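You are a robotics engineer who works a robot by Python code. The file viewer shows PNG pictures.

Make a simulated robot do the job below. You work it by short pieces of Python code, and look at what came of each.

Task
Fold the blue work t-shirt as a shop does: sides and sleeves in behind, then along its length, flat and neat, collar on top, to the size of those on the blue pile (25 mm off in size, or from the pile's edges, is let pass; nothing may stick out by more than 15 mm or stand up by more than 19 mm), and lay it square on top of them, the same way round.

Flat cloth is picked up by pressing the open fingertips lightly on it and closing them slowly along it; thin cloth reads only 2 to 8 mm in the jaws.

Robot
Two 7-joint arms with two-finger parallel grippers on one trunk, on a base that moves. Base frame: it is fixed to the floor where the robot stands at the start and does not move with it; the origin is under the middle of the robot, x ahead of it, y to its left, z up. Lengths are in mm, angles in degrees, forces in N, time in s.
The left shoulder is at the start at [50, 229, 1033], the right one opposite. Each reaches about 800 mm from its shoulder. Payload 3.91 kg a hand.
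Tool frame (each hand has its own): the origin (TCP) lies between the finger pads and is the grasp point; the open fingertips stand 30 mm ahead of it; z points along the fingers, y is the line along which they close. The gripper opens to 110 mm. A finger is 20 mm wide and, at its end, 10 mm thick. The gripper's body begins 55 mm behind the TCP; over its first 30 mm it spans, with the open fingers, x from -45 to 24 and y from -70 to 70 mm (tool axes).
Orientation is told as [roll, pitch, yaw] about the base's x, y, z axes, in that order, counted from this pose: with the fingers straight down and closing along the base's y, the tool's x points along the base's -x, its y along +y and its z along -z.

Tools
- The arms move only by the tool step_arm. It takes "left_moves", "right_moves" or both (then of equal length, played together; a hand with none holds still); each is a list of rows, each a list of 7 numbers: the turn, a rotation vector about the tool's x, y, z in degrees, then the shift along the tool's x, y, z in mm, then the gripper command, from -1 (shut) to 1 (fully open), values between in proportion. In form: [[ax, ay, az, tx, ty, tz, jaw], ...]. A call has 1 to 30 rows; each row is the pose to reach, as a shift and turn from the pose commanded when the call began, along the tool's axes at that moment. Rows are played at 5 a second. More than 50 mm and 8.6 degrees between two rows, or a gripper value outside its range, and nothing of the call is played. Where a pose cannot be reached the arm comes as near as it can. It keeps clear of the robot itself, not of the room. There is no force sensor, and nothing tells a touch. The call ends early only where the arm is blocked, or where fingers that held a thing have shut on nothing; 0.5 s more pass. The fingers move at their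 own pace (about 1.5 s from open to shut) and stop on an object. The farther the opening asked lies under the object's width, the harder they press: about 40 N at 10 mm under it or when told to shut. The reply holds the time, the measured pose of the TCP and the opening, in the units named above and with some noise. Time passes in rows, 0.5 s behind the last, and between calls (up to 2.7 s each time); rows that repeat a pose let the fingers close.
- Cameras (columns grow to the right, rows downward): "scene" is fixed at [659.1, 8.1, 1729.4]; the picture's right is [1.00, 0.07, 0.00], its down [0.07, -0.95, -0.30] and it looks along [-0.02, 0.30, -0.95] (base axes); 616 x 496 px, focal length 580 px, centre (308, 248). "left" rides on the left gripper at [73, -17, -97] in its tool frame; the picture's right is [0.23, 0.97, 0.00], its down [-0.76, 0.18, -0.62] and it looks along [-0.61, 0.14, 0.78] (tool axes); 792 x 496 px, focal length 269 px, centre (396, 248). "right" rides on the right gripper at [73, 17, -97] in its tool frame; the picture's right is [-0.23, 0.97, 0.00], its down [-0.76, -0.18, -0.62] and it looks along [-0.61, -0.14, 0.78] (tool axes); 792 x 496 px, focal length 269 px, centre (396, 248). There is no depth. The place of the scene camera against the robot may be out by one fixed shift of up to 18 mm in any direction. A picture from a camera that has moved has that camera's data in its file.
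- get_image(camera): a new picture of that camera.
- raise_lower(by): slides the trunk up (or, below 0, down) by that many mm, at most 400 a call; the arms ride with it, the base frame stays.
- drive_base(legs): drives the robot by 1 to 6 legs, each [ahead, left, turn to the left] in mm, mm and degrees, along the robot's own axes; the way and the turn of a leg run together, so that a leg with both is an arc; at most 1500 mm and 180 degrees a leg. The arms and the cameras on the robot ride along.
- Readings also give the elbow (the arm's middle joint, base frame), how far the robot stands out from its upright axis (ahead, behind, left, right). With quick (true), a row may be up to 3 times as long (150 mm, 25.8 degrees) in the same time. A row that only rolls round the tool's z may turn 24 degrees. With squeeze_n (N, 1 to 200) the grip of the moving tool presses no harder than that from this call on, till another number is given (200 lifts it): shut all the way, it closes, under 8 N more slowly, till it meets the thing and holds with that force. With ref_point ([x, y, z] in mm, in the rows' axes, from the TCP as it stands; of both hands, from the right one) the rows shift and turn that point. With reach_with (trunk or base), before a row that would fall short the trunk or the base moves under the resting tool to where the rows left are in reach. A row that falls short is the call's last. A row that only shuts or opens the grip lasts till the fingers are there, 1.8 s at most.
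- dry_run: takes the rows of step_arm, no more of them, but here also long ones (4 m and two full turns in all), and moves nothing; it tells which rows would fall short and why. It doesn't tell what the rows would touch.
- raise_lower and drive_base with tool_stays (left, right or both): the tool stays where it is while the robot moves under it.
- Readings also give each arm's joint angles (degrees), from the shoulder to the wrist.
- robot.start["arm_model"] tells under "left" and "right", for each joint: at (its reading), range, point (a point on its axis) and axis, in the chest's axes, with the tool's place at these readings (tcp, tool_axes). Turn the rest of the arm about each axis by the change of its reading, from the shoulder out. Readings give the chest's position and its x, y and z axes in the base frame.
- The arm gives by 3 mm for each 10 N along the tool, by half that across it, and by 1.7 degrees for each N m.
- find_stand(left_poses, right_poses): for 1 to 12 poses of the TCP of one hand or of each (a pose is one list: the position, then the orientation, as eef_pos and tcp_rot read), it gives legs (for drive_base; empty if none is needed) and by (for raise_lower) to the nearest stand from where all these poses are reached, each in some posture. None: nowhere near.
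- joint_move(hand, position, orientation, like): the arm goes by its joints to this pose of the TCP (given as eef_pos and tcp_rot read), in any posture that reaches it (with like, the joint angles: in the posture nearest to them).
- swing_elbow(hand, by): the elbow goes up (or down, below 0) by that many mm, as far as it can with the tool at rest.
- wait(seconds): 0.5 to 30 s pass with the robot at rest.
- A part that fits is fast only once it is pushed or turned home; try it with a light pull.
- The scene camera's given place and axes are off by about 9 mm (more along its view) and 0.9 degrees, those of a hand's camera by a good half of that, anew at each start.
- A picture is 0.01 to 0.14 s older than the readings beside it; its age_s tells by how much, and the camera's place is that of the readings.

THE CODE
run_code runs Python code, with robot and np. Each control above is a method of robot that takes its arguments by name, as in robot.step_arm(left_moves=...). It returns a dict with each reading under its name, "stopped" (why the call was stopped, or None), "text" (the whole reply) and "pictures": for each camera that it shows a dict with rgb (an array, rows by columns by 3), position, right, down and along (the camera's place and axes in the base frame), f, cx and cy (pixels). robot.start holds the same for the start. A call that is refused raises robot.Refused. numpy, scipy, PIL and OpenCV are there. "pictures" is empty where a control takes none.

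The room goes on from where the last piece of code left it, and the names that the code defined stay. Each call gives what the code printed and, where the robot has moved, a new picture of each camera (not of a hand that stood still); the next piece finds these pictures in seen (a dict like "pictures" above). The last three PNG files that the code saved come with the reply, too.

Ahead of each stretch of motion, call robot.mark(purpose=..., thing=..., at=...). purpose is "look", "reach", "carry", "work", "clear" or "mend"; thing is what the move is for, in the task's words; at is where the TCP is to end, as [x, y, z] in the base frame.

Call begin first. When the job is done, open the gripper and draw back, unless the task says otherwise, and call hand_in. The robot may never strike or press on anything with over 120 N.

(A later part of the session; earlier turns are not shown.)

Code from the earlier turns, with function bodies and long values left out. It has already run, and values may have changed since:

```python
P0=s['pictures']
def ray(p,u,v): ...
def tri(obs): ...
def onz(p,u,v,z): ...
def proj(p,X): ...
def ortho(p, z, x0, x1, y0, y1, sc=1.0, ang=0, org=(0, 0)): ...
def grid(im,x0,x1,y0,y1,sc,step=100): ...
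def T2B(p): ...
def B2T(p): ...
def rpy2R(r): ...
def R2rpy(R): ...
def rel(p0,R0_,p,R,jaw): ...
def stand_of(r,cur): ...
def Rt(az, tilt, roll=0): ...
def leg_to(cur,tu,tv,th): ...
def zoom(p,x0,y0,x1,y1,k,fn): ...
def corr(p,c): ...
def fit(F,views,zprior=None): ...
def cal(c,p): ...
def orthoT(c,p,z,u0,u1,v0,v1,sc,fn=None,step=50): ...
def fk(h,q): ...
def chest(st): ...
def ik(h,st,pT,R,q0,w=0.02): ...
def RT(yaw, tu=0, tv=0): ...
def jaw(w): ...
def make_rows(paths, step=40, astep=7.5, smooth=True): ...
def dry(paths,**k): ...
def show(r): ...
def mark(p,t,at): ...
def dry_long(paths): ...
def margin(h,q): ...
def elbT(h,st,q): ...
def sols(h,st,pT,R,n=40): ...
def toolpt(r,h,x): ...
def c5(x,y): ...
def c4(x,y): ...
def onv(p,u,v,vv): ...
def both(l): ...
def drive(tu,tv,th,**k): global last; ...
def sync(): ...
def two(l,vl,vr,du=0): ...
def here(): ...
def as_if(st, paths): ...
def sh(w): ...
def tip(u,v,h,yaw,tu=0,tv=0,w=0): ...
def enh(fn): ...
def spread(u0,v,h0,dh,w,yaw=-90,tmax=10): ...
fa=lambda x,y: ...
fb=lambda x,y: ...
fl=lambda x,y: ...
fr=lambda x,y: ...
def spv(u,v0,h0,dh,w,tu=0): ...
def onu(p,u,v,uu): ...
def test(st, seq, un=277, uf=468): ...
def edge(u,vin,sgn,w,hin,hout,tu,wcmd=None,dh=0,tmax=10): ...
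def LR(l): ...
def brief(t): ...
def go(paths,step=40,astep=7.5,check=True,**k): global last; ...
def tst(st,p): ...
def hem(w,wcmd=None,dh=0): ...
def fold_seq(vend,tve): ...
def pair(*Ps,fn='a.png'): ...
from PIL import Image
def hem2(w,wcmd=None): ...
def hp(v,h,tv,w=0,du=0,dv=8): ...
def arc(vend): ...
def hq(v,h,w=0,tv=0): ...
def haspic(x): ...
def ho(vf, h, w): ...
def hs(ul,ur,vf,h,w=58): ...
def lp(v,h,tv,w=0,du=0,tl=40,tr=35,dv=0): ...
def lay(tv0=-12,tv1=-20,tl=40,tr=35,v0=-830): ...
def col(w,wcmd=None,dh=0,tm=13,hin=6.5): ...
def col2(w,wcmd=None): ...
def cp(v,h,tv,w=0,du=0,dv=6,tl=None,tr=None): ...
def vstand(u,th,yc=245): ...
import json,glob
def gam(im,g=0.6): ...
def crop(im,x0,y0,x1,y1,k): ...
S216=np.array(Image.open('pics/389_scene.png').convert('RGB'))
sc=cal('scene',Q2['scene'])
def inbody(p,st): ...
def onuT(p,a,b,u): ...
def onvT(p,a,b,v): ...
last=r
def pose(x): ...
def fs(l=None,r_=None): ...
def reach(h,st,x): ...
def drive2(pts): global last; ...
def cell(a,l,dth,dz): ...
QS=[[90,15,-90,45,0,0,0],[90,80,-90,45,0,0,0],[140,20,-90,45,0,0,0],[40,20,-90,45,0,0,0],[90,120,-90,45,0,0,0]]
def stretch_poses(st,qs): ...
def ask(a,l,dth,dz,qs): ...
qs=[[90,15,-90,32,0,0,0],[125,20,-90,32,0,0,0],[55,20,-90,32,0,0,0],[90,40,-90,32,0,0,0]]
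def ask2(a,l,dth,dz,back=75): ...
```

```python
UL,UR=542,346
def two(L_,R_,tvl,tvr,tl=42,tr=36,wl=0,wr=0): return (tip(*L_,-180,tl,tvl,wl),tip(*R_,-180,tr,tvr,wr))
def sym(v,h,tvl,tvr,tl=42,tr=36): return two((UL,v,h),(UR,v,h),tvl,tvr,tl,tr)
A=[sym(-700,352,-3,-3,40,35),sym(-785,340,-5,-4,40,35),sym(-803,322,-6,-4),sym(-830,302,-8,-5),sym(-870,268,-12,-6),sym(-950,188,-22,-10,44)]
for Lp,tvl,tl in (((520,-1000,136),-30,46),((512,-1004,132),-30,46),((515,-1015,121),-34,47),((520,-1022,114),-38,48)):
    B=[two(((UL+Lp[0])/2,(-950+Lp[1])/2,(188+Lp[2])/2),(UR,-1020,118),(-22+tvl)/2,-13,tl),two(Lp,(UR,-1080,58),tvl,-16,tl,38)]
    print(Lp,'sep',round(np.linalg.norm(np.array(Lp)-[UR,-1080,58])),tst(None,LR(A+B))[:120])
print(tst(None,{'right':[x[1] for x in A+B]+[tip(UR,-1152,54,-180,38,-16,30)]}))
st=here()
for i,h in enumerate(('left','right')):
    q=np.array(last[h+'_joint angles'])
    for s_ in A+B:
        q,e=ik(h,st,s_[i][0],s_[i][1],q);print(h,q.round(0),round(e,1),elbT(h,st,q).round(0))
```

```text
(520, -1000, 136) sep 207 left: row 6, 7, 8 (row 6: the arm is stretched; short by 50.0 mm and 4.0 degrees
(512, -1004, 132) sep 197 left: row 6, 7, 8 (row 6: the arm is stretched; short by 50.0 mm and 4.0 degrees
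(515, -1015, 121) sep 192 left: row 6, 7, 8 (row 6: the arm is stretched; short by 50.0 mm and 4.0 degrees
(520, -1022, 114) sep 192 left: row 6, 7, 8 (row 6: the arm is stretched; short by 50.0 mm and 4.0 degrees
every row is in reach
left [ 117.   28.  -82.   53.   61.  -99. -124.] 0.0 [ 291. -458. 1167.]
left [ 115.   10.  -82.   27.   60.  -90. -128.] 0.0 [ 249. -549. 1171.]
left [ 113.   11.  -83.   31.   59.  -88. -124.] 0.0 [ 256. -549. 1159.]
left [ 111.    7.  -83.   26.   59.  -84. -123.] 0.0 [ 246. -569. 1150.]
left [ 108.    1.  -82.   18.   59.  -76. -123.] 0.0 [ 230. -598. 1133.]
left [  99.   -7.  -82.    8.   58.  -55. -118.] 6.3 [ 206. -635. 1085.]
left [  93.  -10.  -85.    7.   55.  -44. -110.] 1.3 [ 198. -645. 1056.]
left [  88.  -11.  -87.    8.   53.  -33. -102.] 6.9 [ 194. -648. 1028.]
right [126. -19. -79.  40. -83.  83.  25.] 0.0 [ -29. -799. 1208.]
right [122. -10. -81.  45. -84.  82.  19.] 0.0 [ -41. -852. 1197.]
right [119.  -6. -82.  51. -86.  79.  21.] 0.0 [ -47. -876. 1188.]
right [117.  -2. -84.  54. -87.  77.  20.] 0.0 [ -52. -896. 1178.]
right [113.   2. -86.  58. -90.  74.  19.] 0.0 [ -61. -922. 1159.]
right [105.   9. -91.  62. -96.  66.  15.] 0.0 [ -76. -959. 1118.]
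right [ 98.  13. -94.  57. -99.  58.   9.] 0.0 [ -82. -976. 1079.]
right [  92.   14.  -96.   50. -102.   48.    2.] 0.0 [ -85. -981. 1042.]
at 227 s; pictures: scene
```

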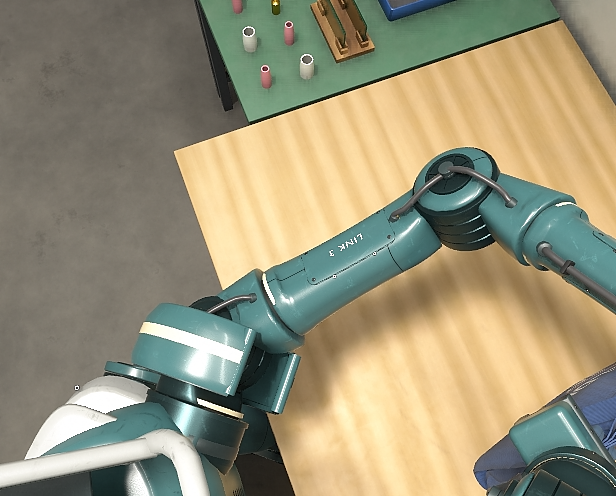

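```python
def stand(th,gap=9,R=310):
    a=np.radians(th);u=21.5-(95*np.cos(a)+169*np.sin(a))-gap
    return (u,-762+np.sqrt(R*R-(u+373)**2),-th,1036.5)
for th in (46,50,53,56):
    st=stand(th);print(th,np.round(st))
    for tr,tv in((40,-16),(46,-22),(50,-26)):
        print('   R',tr,tv,tst(st,{'right':[tip(UR,-800,325,-180,38,-6),tip(UR,-950,188,-180,42,-14),tip(UR,-1080,58,-180,tr,tv)]})[:90])
    for Lp,tl,tv in (((542,-950,188),46,-28),((520,-1010,126),46,-32),((524,-1030,106),47,-36),((530,-1045,92),47,-38)):
        print('   L',Lp,tl,tv,tst(st,{'left':[tip(UL,-800,325,-180,42,-10),tip(*Lp,-180,tl,tv)]})[:90])
```

```text
46 [-175. -523.  -46. 1036.]
   R 40 -16 every row is in reach
   R 46 -22 every row is in reach
   R 50 -26 every row is in reach
   L (542, -950, 188) 46 -28 every row is in reach
   L (520, -1010, 126) 46 -32 left: row 2 (row 2: joint 4 at its end; short by 4.0 mm and 0.0 degrees
   L (524, -1030, 106) 47 -36 left: row 2 (row 2: joint 4 at its end; short by 28.0 mm and 2.0 degrees
   L (530, -1045, 92) 47 -38 left: row 2 (row 2: the arm is stretched; short by 58.0 mm and 5.0 degrees
50 [-178. -521.  -50. 1036.]
   R 40 -16 right: row 3 (row 3: the arm is stretched; short by 10.0 mm and 0.0 degrees
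   R 46 -22 every row is in reach
   R 50 -26 every row is in reach
   L (542, -950, 188) 46 -28 every row is in reach
   L (520, -1010, 126) 46 -32 every row is in reach
   L (524, -1030, 106) 47 -36 every row is in reach
   L (530, -1045, 92) 47 -38 left: row 2 (row 2: joint 4 at its end; short by 26.0 mm and 2.0 degrees
53 [-180. -520.  -53. 1036.]
   R 40 -16 right: row 1, 3 (row 1: the arm would meet the robot's body; short by 57.0 mm and 3.0 degr
   R 46 -22 right: row 1 (row 1: the arm would meet the robot's body; short by 57.0 mm and 3.0 degrees
   R 50 -26 right: row 1 (row 1: the arm would meet the robot's body; short by 57.0 mm and 3.0 degrees
   L (542, -950, 188) 46 -28 every row is in reach
   L (520, -1010, 126) 46 -32 every row is in reach
   L (524, -1030, 106) 47 -36 every row is in reach
   L (530, -1045, 92) 47 -38 left: row 2 (row 2: the arm is stretched; short by 3.0 mm and 0.0 degrees
56 [-181. -519.  -56. 1036.]
   R 40 -16 right: row 1, 2, 3 (row 1: the arm would meet the robot's body; short by 84.0 mm and 6.0 d
   R 46 -22 right: row 1, 2, 3 (row 1: the arm would meet the robot's body; short by 84.0 mm and 6.0 d
   R 50 -26 right: row 1, 2 (row 1: the arm would meet the robot's body; short by 84.0 mm and 6.0 degr
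   L (542, -950, 188) 46 -28 every row is in reach
   L (520, -1010, 126) 46 -32 every row is in reach
   L (524, -1030, 106) 47 -36 every row is in reach
   L (530, -1045, 92) 47 -38 every row is in reach
at 227 s; pictures: scene
```

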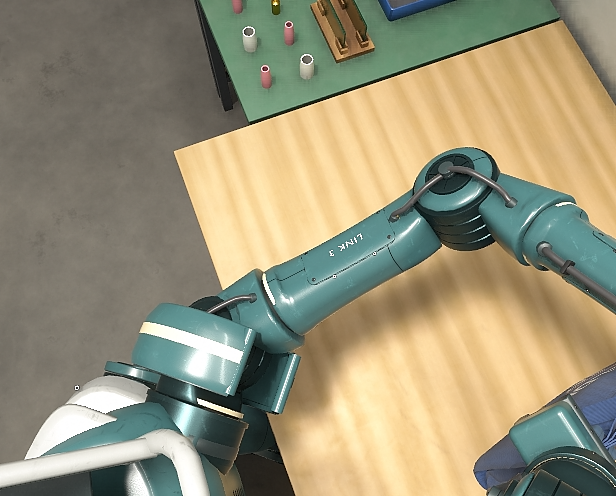

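```python
mark('carry','blue work t-shirt: to the blue pile',tip(470,-695,353,-180,40,-3)[0])
r=drive2([(-181,-520,-50)]);print(here())
P={c:robot.get_image(camera=c)['pictures'][c] for c in ('left','right')}
Q4=P
A=[two((510,-750,350),(314,-750,350),-6,-3,41,36),two((UL-4,-788,340),(UR-4,-788,340),-9,-5,42,37),sym(-803,322,-10,-6,42,38),sym(-830,302,-13,-7,43,38),sym(-870,268,-18,-9,44,39),sym(-950,188,-28,-14,46,42)]
B=[two((534,-995,141),(UR,-1020,118),-33,-18,47,44),two((524,-1028,108),(UR,-1080,58),-36,-22,47,46)]
print(tst(None,LR(A+B)))
```

```text
[[-16.1   2.4  -9.4]] None
left T [ 453.3 -691.8 1180.2] err [0. 0. 0.] rot [3.5, 39.7, -156.9] w 5.2 q [119.5, 45.6, -79.7, 78.7, 63.8, -111.3, -113.9] elb [ 313.8 -430.7 1153.9]
right T [ 259.  -683.1 1180.3] err [0. 0. 0.] rot [3.6, 35.4, -156.5] w 7.2 q [128.7, -17.9, -76.0, 54.5, -81.4, 82.4, 32.8] elb [ -93.4 -804.5 1220.9]
t 228.2 stopped None base [-180.7 -521.8  -25.3] chest [-180.9 -521.5 1036.5] [570.0, 300.0, 500.0, 300.0]
(np.float64(-180.94392833295103), np.float64(-521.489275824), -50.3, np.float64(1036.5))
right: row 2 (row 2: the arm would meet the robot's body; short by 36.0 mm and 2.0 degrees
at 230 s; pictures: scene, right, left
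```

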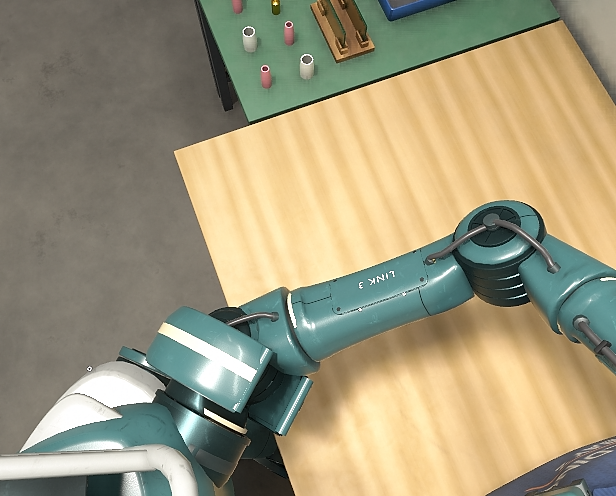

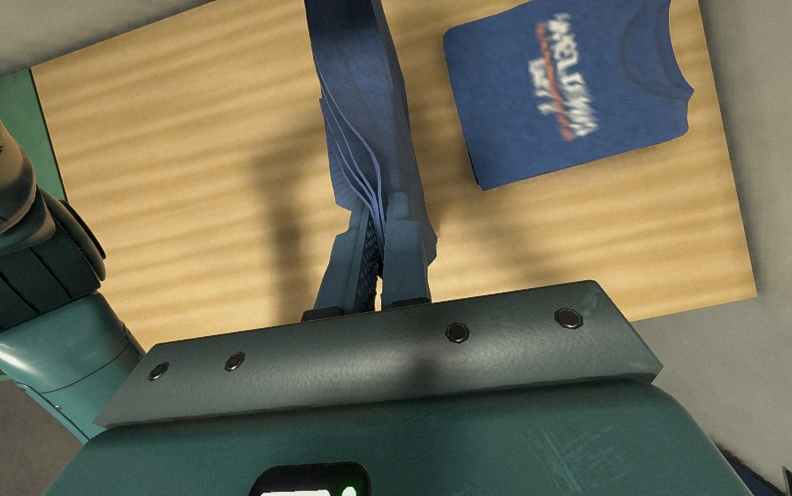

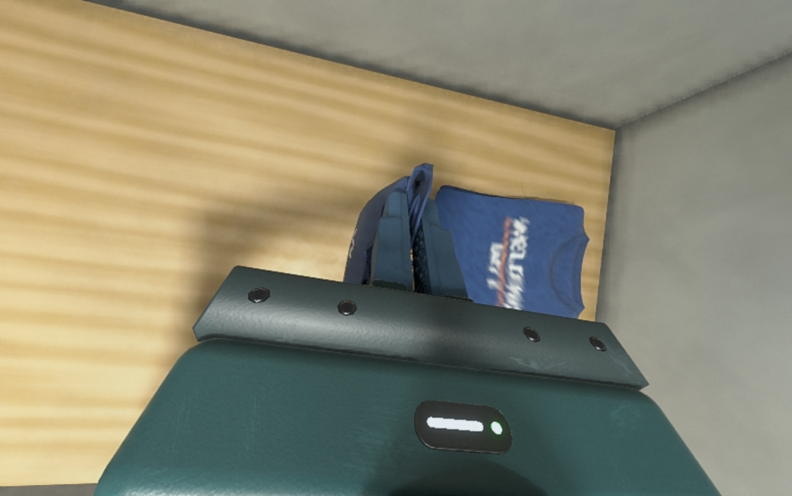

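```python
print(sorted(glob.glob('pics/3[5-9]*_right.png'))[-8:])
def loadp(f,c):
    p=json.load(open(f[:-3]+'json'))
    for k in('position','right','down','along'):p[k]=np.array(p[k])
    p['rgb']=np.array(Image.open(f).convert('RGB'));return p
cands=[loadp(f,'right') for f in sorted(glob.glob('pics/3[5-9]*_right.png'))]
print([B2T(p['position']).round(0) for p in cands][-8:])
pr=[p for p in cands if abs(B2T(p['position'])[1]+420)<40 and p['position'][2]>1250][-1]
Image.fromarray(np.hstack([crop(pr['rgb'],380,150,480,290,6),crop(S216,380,220,480,360,6)])).save('/tmp/a.png')
for tv0 in (0,5,10):
  for tr in (35,40):
    A=[two((495,-745,350),(299,-745,350),-6,tv0,41,tr),two((UL-12,-788,338),(UR-12,-788,338),-9,tv0,42,tr),sym(-805,320,-10,tv0,42,tr),sym(-830,302,-13,tv0-2,43,tr),sym(-870,268,-18,-5,44,39),sym(-950,188,-28,-14,46,42)]
    rows,_=make_rows(LR(A),30,7.5)
    print(tv0,tr,len(rows['left']),brief(robot.dry_run(**{h+'_moves':v for h,v in rows.items()})['text'])[:130])
```

```text
['pics/356_right.png', 'pics/358_right.png', 'pics/360_right.png', 'pics/386_right.png', 'pics/389_right.png', 'pics/392_right.png', 'pics/394_right.png', 'pics/398_right.png']
[array([ 280., -420., 1300.]), array([ 281., -418., 1300.]), array([ 281., -418., 1300.]), array([ 281., -418., 1300.]), array([ 281., -416., 1299.]), array([ 288., -648., 1299.]), array([ 288., -648., 1299.]), array([ 288., -648., 1299.])]
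0 35 14 right: row 5, 6, 7, 8 (row 5: the arm would meet the robot's body; short by 18.0 mm and 0.0 degrees
0 40 14 every row is in reach
5 35 14 right: row 5, 6, 7, 8 (row 5: the arm would meet the robot's body; short by 15.0 mm and 0.0 degrees
5 40 14 every row is in reach
10 35 14 right: row 5, 6, 7, 8 (row 5: the arm would meet the robot's body; short by 13.0 mm and 0.0 degrees
10 40 14 every row is in reach
at 230 s; pictures: scene, a.png
```

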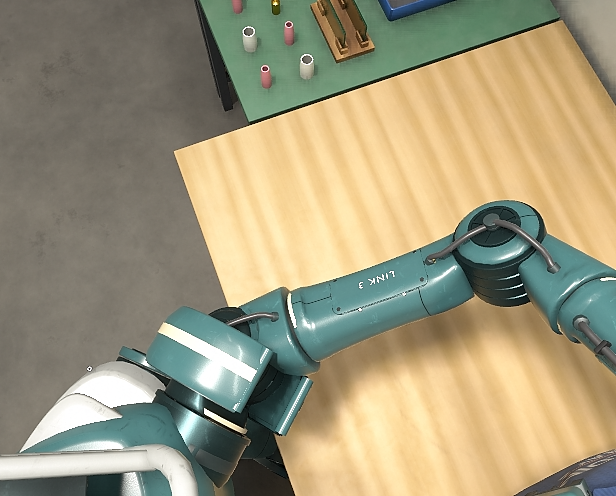

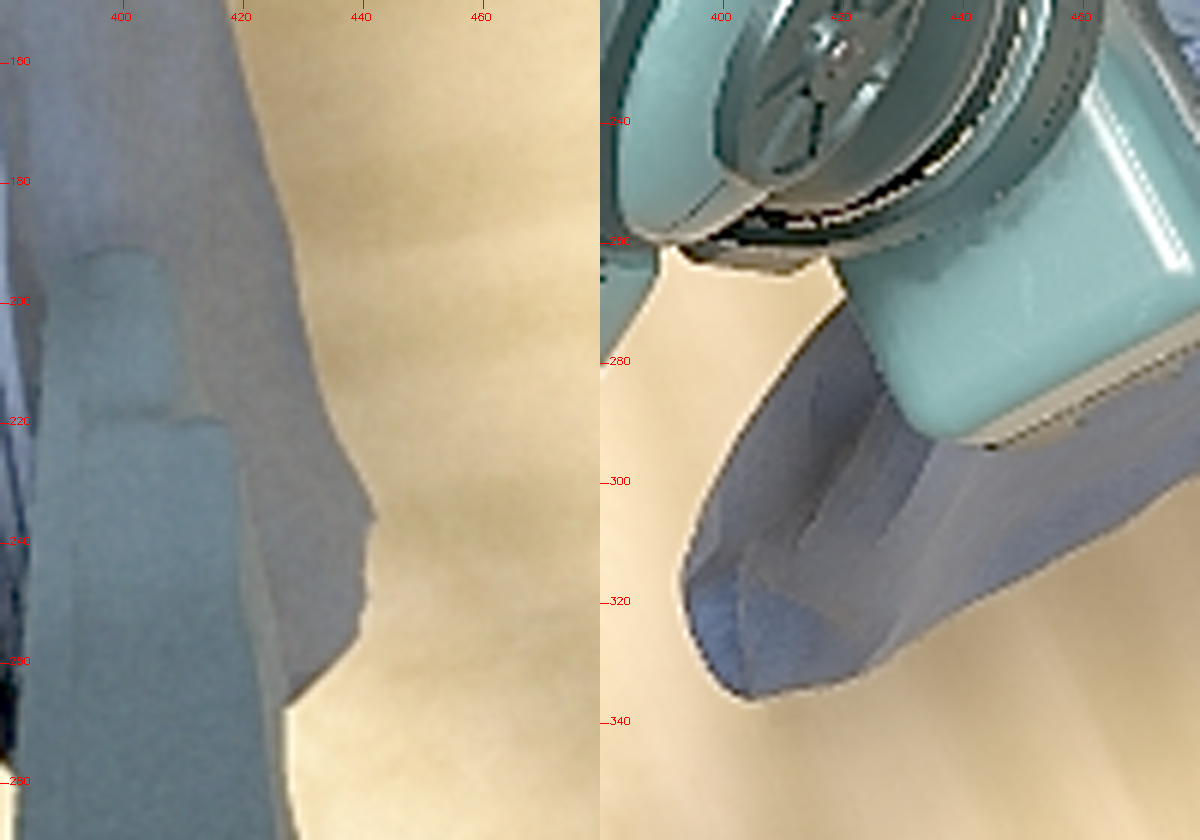

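```python
prc=cal('right',pr)
for a,b in (((438,256),(405,336)),((442,236),(421,333)),((427,268),(394,322))):
    x,e=tri([(prc,*a),(sc,*b)]);print(B2T(x).round(0),e)
for z in (860,880,900): print(z,B2T(onz(sc,394,322,z)).round(0),B2T(onz(sc,405,336,z)).round(0),B2T(onz(prc,438,256,z)).round(0),B2T(onz(sc,565,272,z)).round(0))
print('grips then: L tip',(473.4+19,-402-1.5,1176-23),'R tip',(278.7+17,-404.6-1.5,1177-24.5))
```

```text
[ 246. -444.  873.] [6.1, 6.1]
[ 273. -453.  862.] [1.5, 1.5]
[ 234. -424.  904.] [5.4, 5.4]
860 [ 244. -424.  860.] [ 251. -449.  860.] [ 242. -439.  860.] [ 516. -451.  860.]
880 [ 240. -426.  880.] [ 247. -451.  880.] [ 244. -438.  880.] [ 505. -452.  880.]
900 [ 236. -429.  900.] [ 242. -452.  900.] [ 246. -437.  900.] [ 495. -454.  900.]
grips then: L tip (492.4, -403.5, 1153) R tip (295.7, -406.1, 1152.5)
at 230 s; pictures: none, as the robot has not moved
```

```python
def sy(ul,v,h,tvl,tvr,tl,tr): return two((ul,v,h),(ul-196,v,h),tvl,tvr,tl,tr)
A=[sy(500,-740,350,-6,0,41,40),sy(538,-778,338,-9,0,42,42),sy(547,-796,319,-11,0,43,42),sy(547,-828,301,-14,-2,43,42),sy(546,-870,266,-19,-6,44,42)]
mark('carry','blue work t-shirt: lay it on the blue pile',A[-1][0][0])
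r=go(LR(A),step=16)
P={c:robot.get_image(camera=c)['pictures'][c] for c in ('left','right')}
Q5=P
orthoT('left',P['left'],836,260,620,-1200,-740,2,'/tmp/a.png')
orthoT('right',P['right'],836,260,620,-1200,-740,2,'/tmp/b.png')
```

```text
left T [ 525.2 -861.3 1089. ] err [-0.3 -0.1 -0.3] rot [23.7, 42.9, -145.7] w 5.2 q [105.4, 27.7, -82.6, 50.6, 55.6, -77.5, -108.6] elb [ 299.2 -539.7 1114. ]
right T [ 330.1 -866.3 1091.5] err [0.2 0.9 0.2] rot [7.2, 41.8, -152.1] w 7.2 q [110.6, -10.8, -83.2, 44.4, -89.3, 65.4, 9.1] elb [ -83.9 -872.  1144.1]
t 234.4 stopped None base [-180.8 -521.8  -25.3] chest [-180.8 -521.4 1036.4] [750.0, 300.0, 420.0, 300.0]
at 235 s; pictures: scene, right, left, a.png, b.png
```

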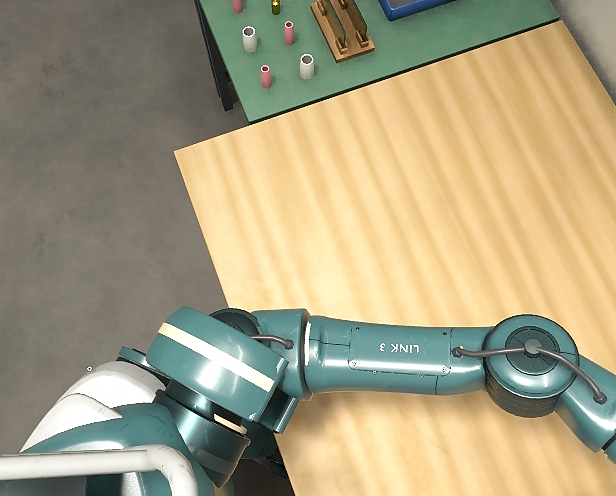

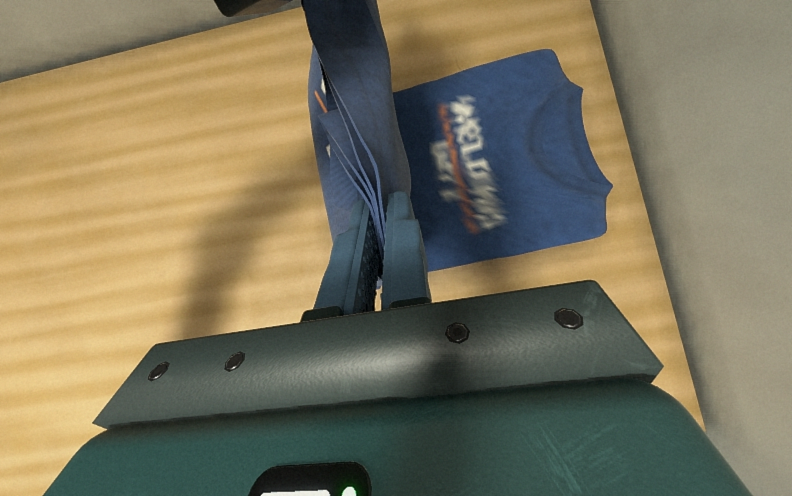

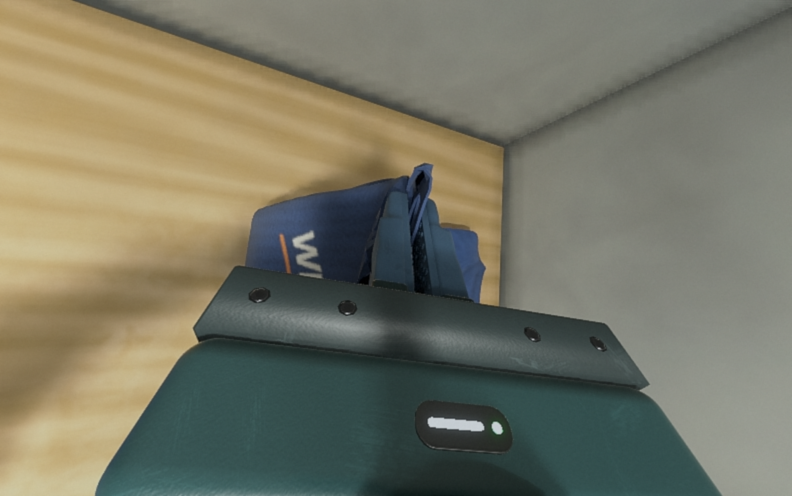

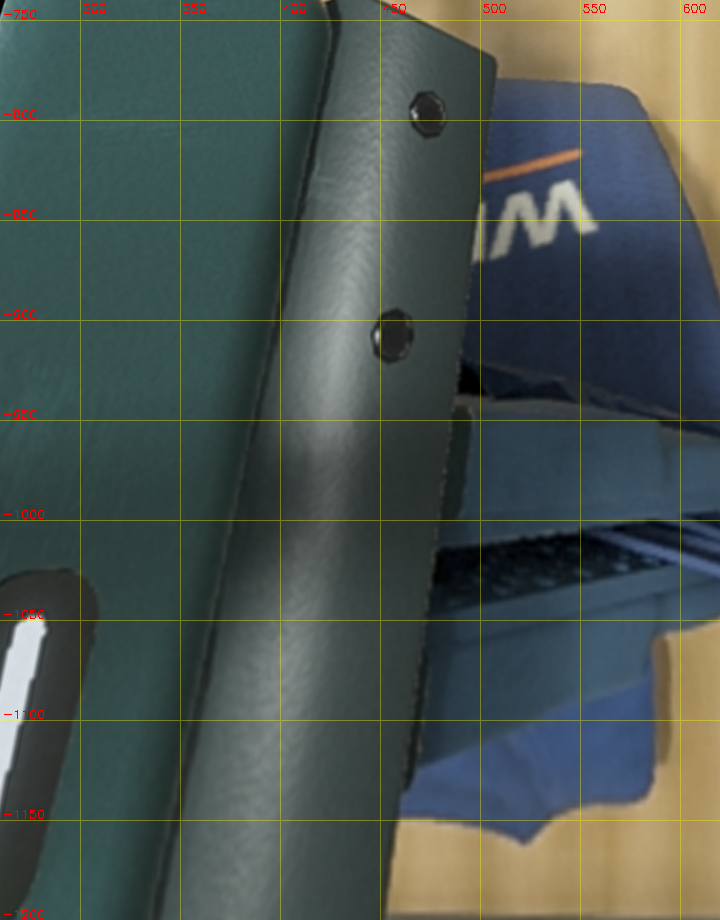

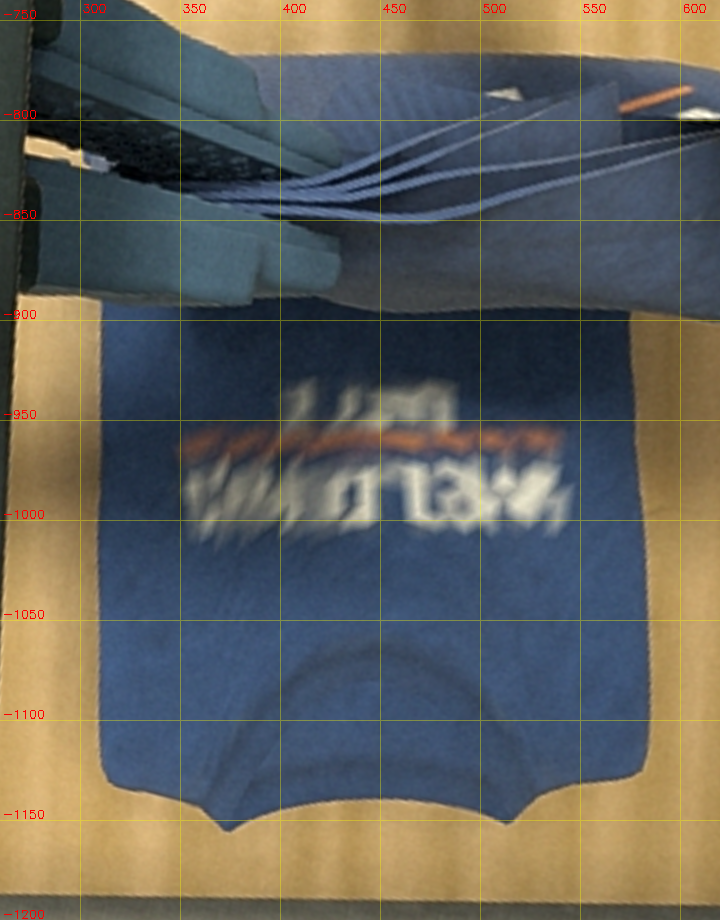

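```python
for tl,tv in((45,-24),(46,-28),(47,-32)):
    A2=[sy(545,-900,260,(tv-19)/2,-8,45,42),sy(544,-934,248,tv,-10,tl,43)]
    t=tst(None,LR(A2));print(t)
    if 'every' in t: break
mark('carry','blue work t-shirt: lay it on the blue pile',A2[-1][0][0])
r=go(LR(A2),step=12)
P={c:robot.get_image(camera=c)['pictures'][c] for c in ('left','right')}
Q6=P
orthoT('left',P['left'],846,260,620,-1000,-740,2,'/tmp/a.png')
orthoT('right',P['right'],846,260,620,-1000,-740,2,'/tmp/b.png')
```

```text
every row is in reach
left T [ 523.1 -922.7 1069.7] err [-0.3  0.3 -0.4] rot [30.2, 43.2, -143.0] w 5.2 q [102.4, 16.9, -81.4, 35.4, 53.9, -67.5, -109.5] elb [ 270.9 -591.5 1104. ]
right T [ 327.4 -928.5 1072.5] err [-0.3  0.8 -0.2] rot [12.5, 42.5, -150.1] w 7.2 q [107.8, -7.4, -85.3, 42.8, -91.7, 62.0, 3.9] elb [ -91.3 -890.2 1131. ]
t 237.1 stopped None base [-180.7 -521.7  -25.3] chest [-180.8 -521.4 1036.4] [790.0, 300.0, 360.0, 300.0]
at 238 s; pictures: scene, right, left, a.png, b.png
```

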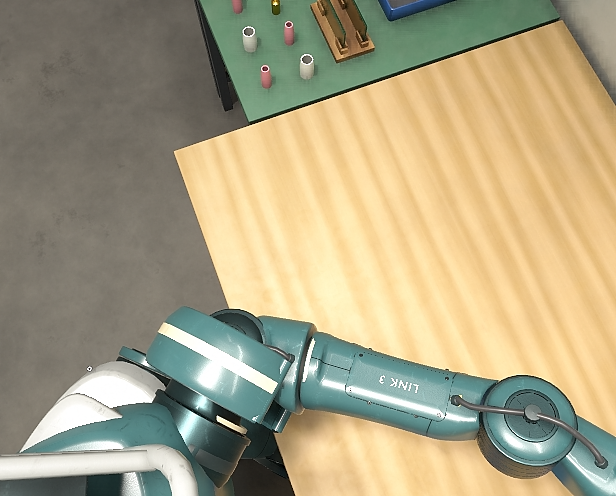

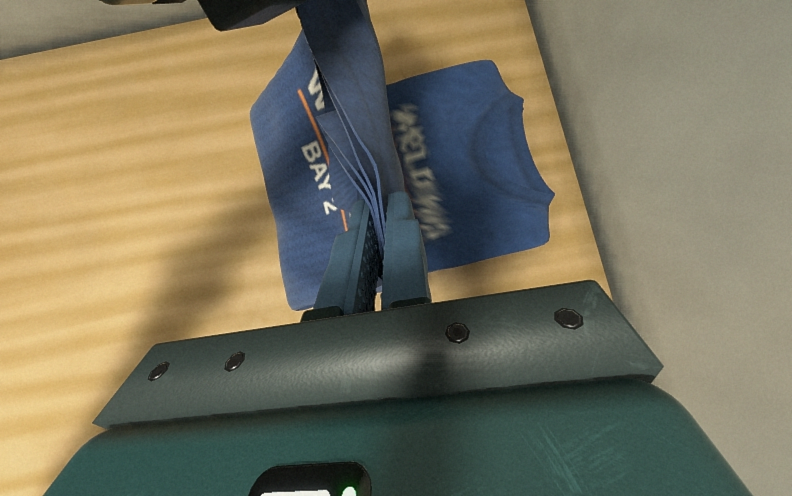

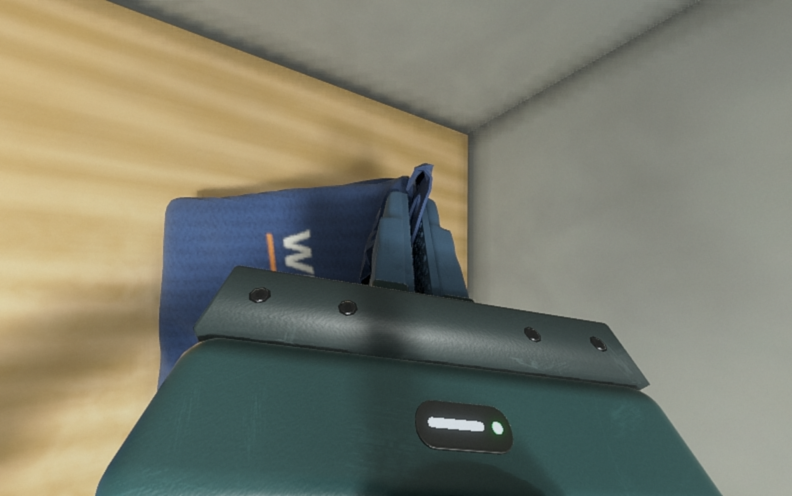

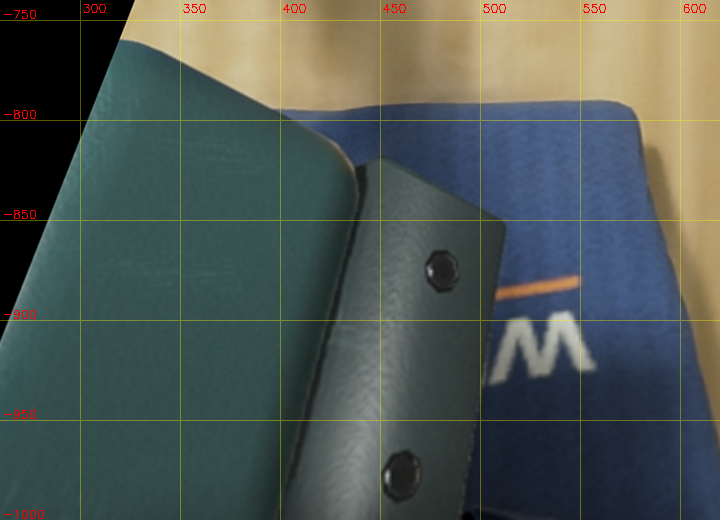

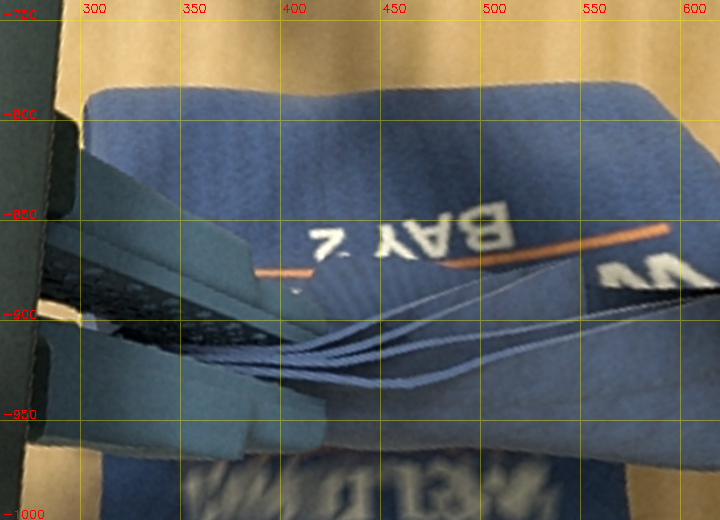

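```python
for tl,tv in((45,-26),(46,-29),(47,-32),(48,-35)):
    A3=[sy(544,-953,247,tv,-11,tl,43)]
    t=tst(None,LR(A3));print(t)
    if 'every' in t: break
mark('carry','blue work t-shirt: lay it on the blue pile',A3[-1][0][0])
r=go(LR(A3),step=8)
P={c:robot.get_image(camera=c)['pictures'][c] for c in ('left','right')}
Q7=P
orthoT('left',P['left'],848,260,620,-1000,-740,2,'/tmp/a.png')
orthoT('right',P['right'],848,260,620,-1000,-740,2,'/tmp/b.png')
```

```text
every row is in reach
left T [ 523.1 -940.9 1068.6] err [-0.5  0.3 -0.1] rot [32.1, 43.1, -142.0] w 5.2 q [102.3, 11.6, -80.6, 26.4, 54.1, -63.6, -112.0] elb [ 252.8 -614.  1105.1]
right T [ 327.6 -946.7 1071.9] err [-0.1  1.1  0.3] rot [13.4, 42.4, -149.9] w 7.2 q [107.3, -7.9, -85.1, 39.1, -91.3, 61.9, 0.4] elb [ -89.7 -889.1 1128.9]
t 239.0 stopped None base [-180.8 -521.8  -25.3] chest [-180.8 -521.4 1036.4] [810.0, 300.0, 330.0, 300.0]
at 239 s; pictures: scene, right, left, a.png, b.png
```

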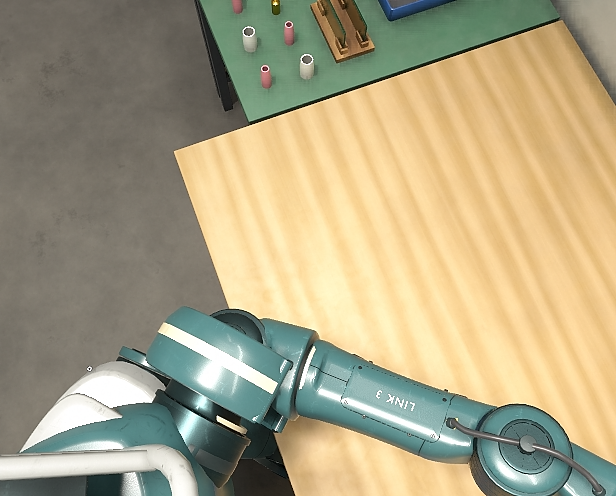

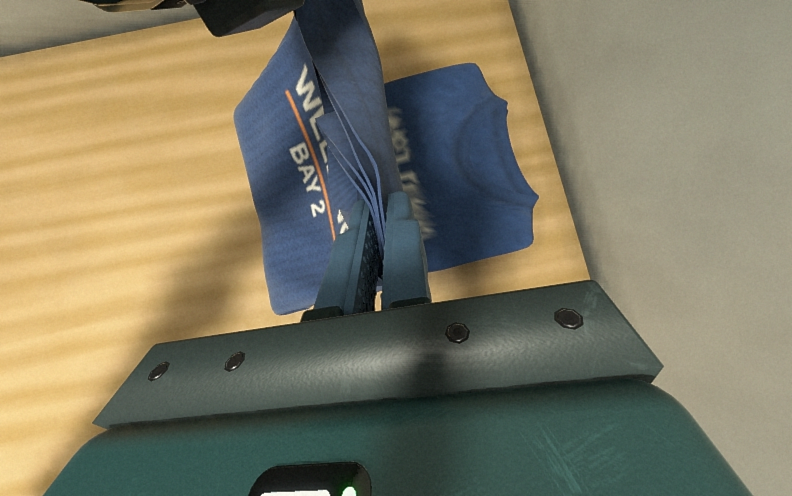

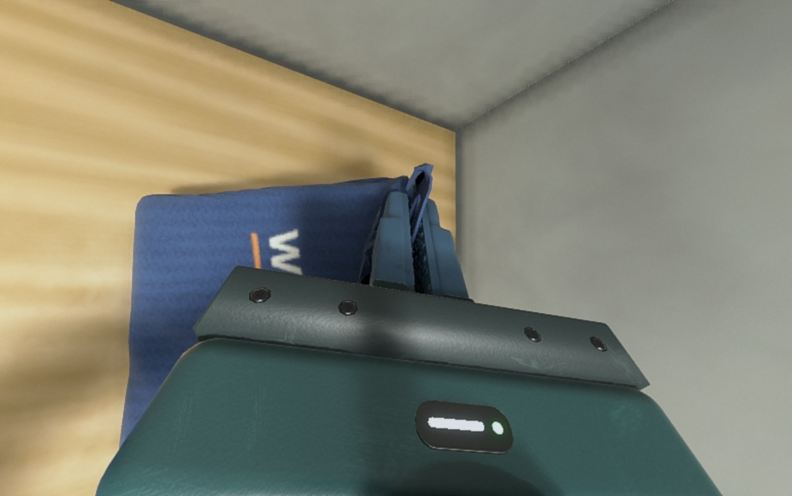

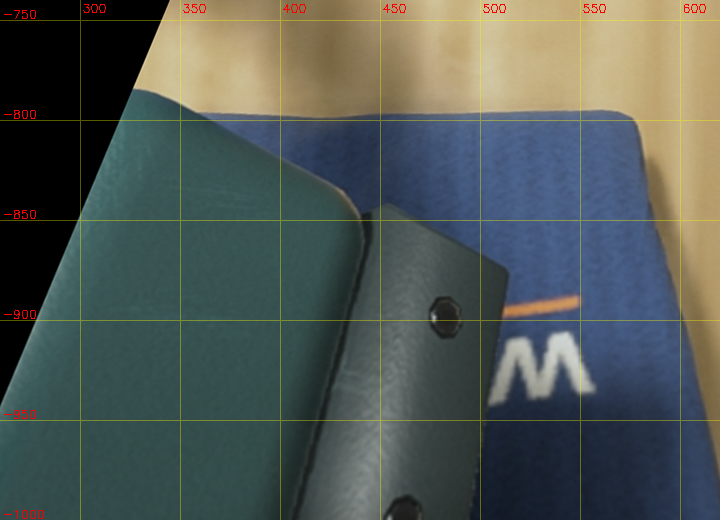

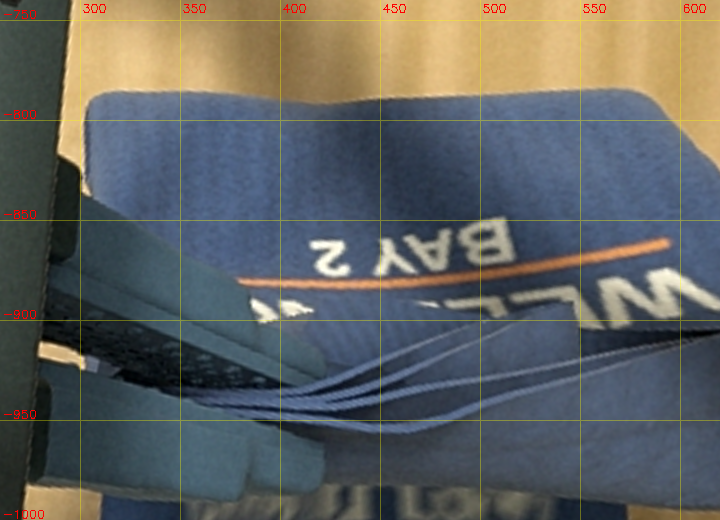

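```python
lq,rq=cal('left',Q7['left']),cal('right',Q7['right'])
x,e=tri([(lq,141,199),(rq,237,112)]);print('far corner',B2T(x).round(0),e)
for tl,tv in((46,-29),(47,-32),(48,-35),(49,-38)):
    A3=[sy(543,-962,254,tv,-12,tl,43)]
    t=tst(None,LR(A3));print(t)
    if 'every' in t: break
mark('carry','blue work t-shirt: lay it on the blue pile',A3[-1][0][0])
r=go(LR(A3),step=6)
P={c:robot.get_image(camera=c)['pictures'][c] for c in ('left','right')}
Q8=P
orthoT('left',P['left'],848,260,620,-1000,-740,2,'/tmp/a.png')
orthoT('right',P['right'],848,260,620,-1000,-740,2,'/tmp/b.png')
```

```text
far corner [ 571. -798.  860.] [2.3, 2.3]
every row is in reach
left T [ 522.1 -948.7 1074.5] err [-0.3  0.3 -0.2] rot [36.7, 43.3, -139.8] w 5.0 q [102.0, 12.3, -80.1, 28.2, 53.4, -61.0, -109.9] elb [ 255.3 -610.7 1103. ]
right T [ 327.  -955.4 1078.8] err [0.3 0.9 0.3] rot [14.7, 42.4, -149.1] w 7.2 q [107.8, -8.4, -84.8, 36.6, -91.0, 62.1, -2.0] elb [ -88.4 -886.3 1131. ]
t 240.3 stopped None base [-180.7 -521.7  -25.3] chest [-180.8 -521.4 1036.4] [810.0, 300.0, 340.0, 300.0]
at 241 s; pictures: scene, right, left, a.png, b.png
```

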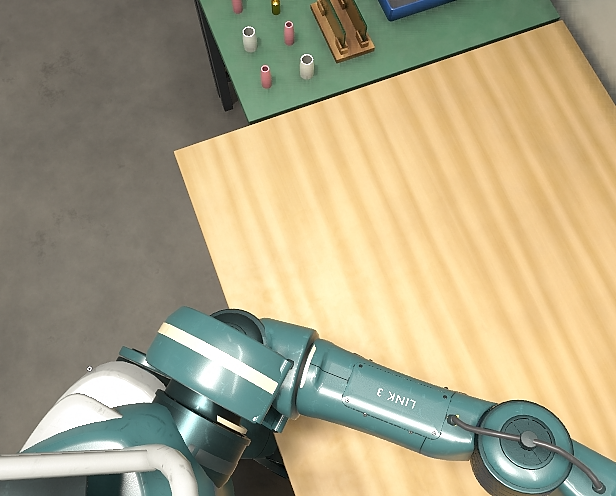

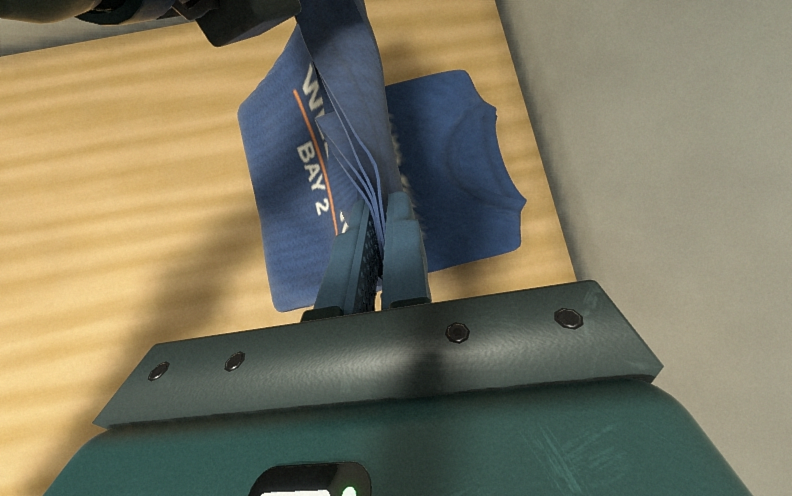

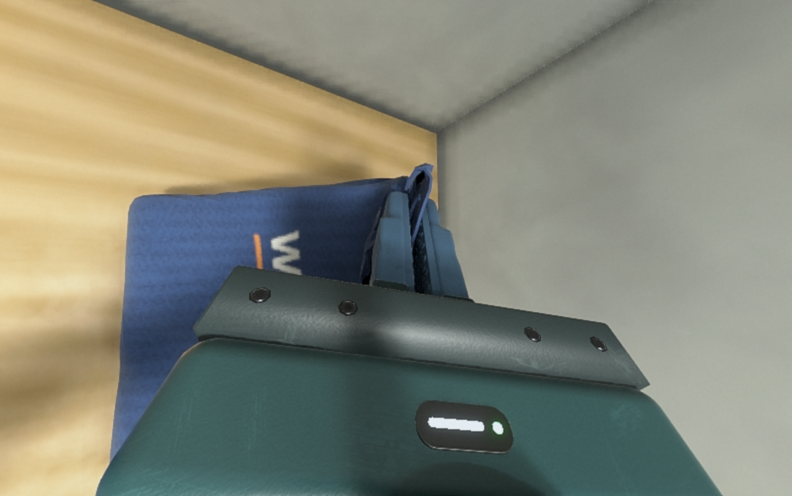

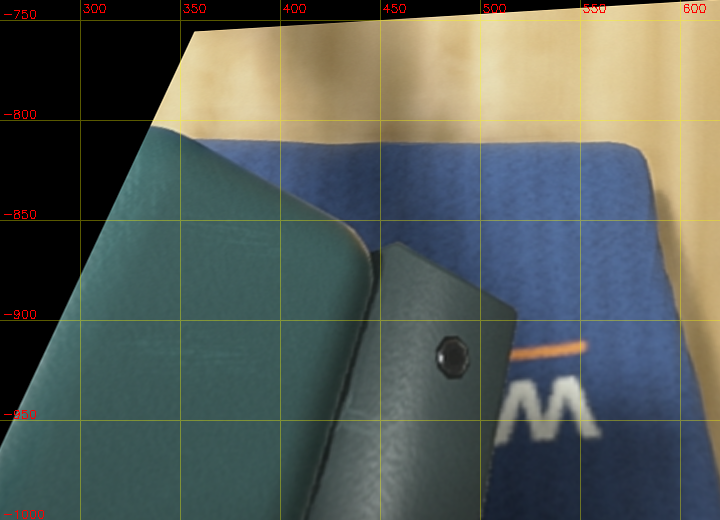

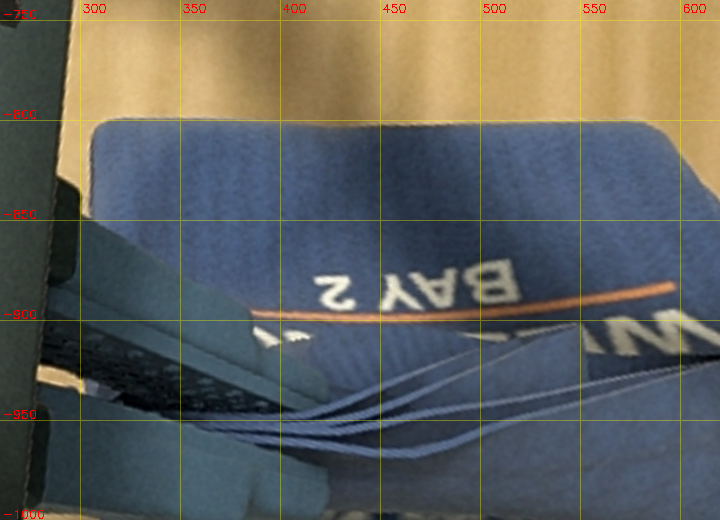

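```python
B=[two((540,-985,192),(346,-985,192),-31,-14,46,43),two((532,-1008,152),(347,-1020,140),-34,-17,47,44),two((526,-1021,130),(347,-1055,95),-35,-20,47,45),two((522,-1028,116),(347,-1081,59),-36,-22,47,46)]
print(tst(None,LR(B)))
mark('carry','blue work t-shirt: lay it on the blue pile',B[-1][1][0])
r=go(LR(B),step=18)
P={c:robot.get_image(camera=c)['pictures'][c] for c in ('left','right')}
Q9=P
orthoT('left',P['left'],850,260,620,-1200,-740,2,'/tmp/a.png')
orthoT('right',P['right'],850,260,620,-1200,-740,2,'/tmp/b.png')
```

```text
every row is in reach
left T [  500.9 -1011.4   935. ] err [-0.7  0.9  0.4] rot [45.3, 42.9, -136.5] w 5.0 q [88.2, 3.7, -81.3, 18.9, 44.7, -41.2, -98.6] elb [ 227.4 -649.5 1030. ]
right T [  326.1 -1069.3   883.9] err [0.1 1.7 2.8] rot [28.3, 44.6, -143.3] w 7.2 q [87.8, -4.3, -94.5, 31.8, -103.2, 36.4, -5.3] elb [ -92.4 -914.2 1023. ]
t 244.5 stopped None base [-180.8 -521.8  -25.3] chest [-181.3 -521.  1036.4] [850.0, 300.0, 300.0, 300.0]
at 245 s; pictures: scene, right, left, a.png, b.png
```

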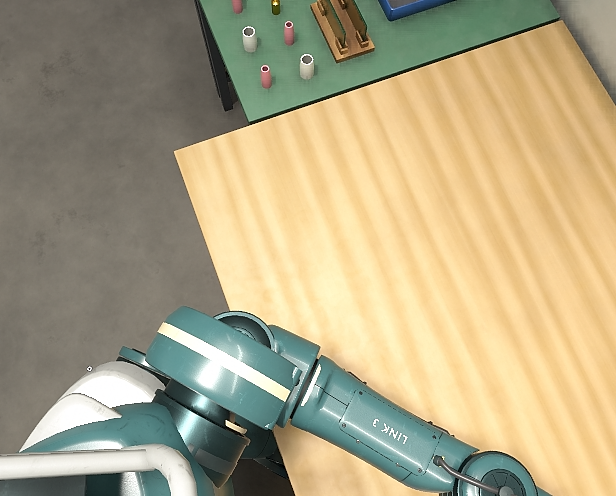

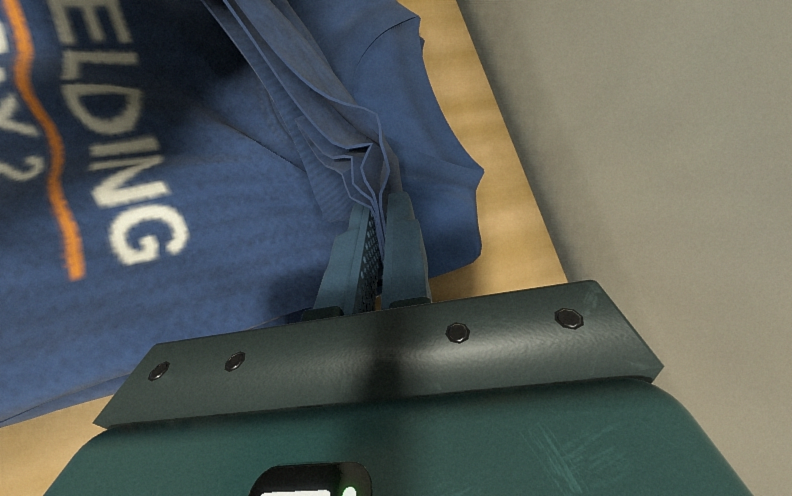

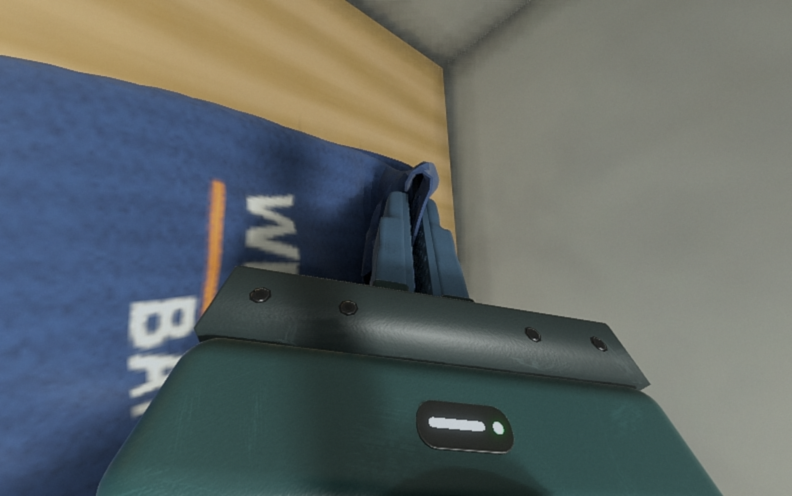

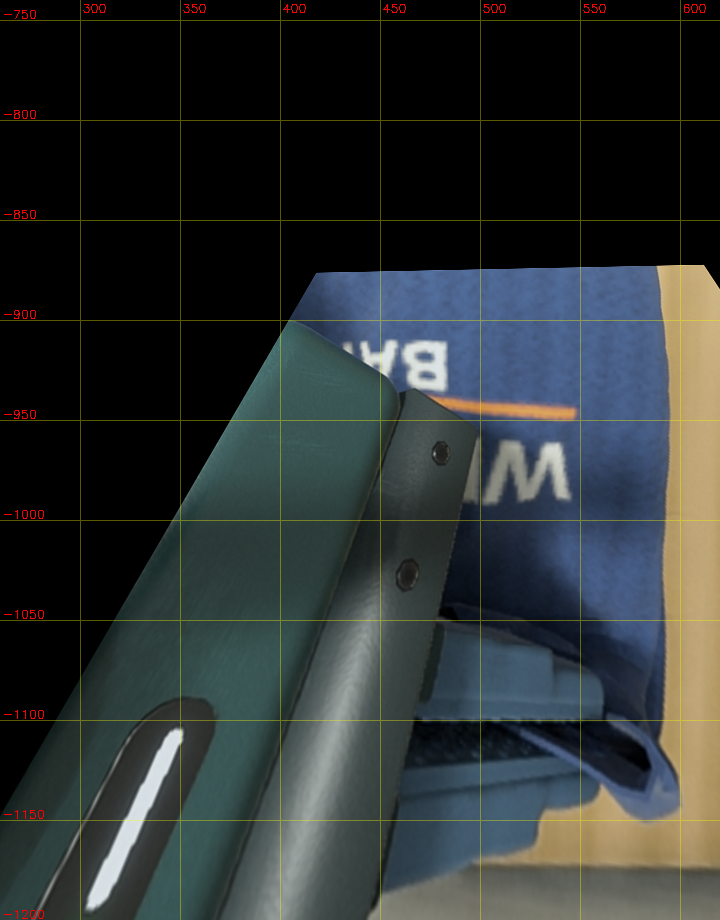

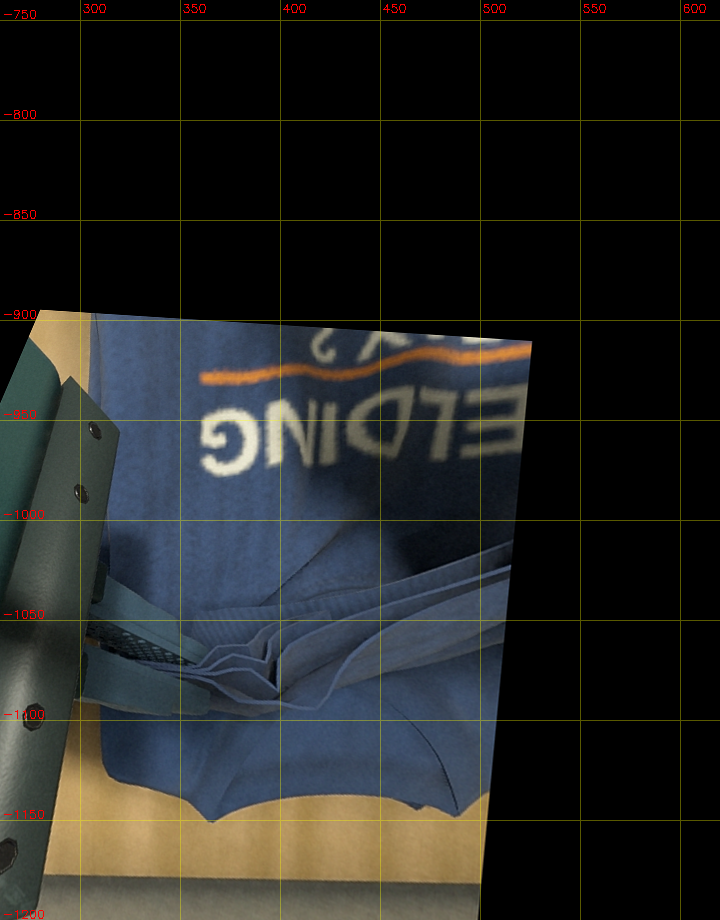

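```python
def orange_pts(c,p):
    im=p['rgb'].astype(int);m=(im[...,0]>im[...,2]+45)&(im[...,0]>im[...,1]+38)&(im[...,1]<150)
    return np.argwhere(m)
def line_v(c,p,z,us):
    pc=cal(c,p);pts=orange_pts(c,p);T=np.array([B2T(onz(pc,b,a,z)) for a,b in pts[::2]])
    out=[]
    for u in us:
        k=(abs(T[:,0]-u)<6);out.append(round(float(np.median(T[k,1]))) if k.sum()>3 else None)
    return out
us=(370,400,440,480,500,520,540)
for z in (845,855,865,875,885):
    print(z,'L',line_v('left',Q9['left'],z,us),'R',line_v('right',Q9['right'],z,us))
orthoT('scene',P0['scene'],805,-20,560,-420,0,1.6,'/tmp/a.png')
print(B2T(Q9['left']['position']),B2T(Q9['right']['position']))
zoom(Q9['right'],230,80,500,330,3,'/tmp/b.png')
```

```text
845 L [None, None, None, -941, -944, -946, -949] R [-925, -922, -923, -912, -914, -912, None]
855 L [None, None, None, -940, -943, -945, -947] R [-933, -929, -929, -922, -922, -919, None]
865 L [None, None, None, -939, -941, -944, -946] R [-941, -937, -933, -931, -929, None, None]
875 L [None, None, None, -937, -940, -941, -944] R [-948, -946, -939, -938, None, None, None]
885 L [None, None, None, -936, -939, -939, -941] R [-956, -955, -948, -946, None, None, None]
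[ 490.4 -929.9 1025.9] [  306.5 -1041.9  1002. ]
at 245 s; pictures: a.png, b.png
```

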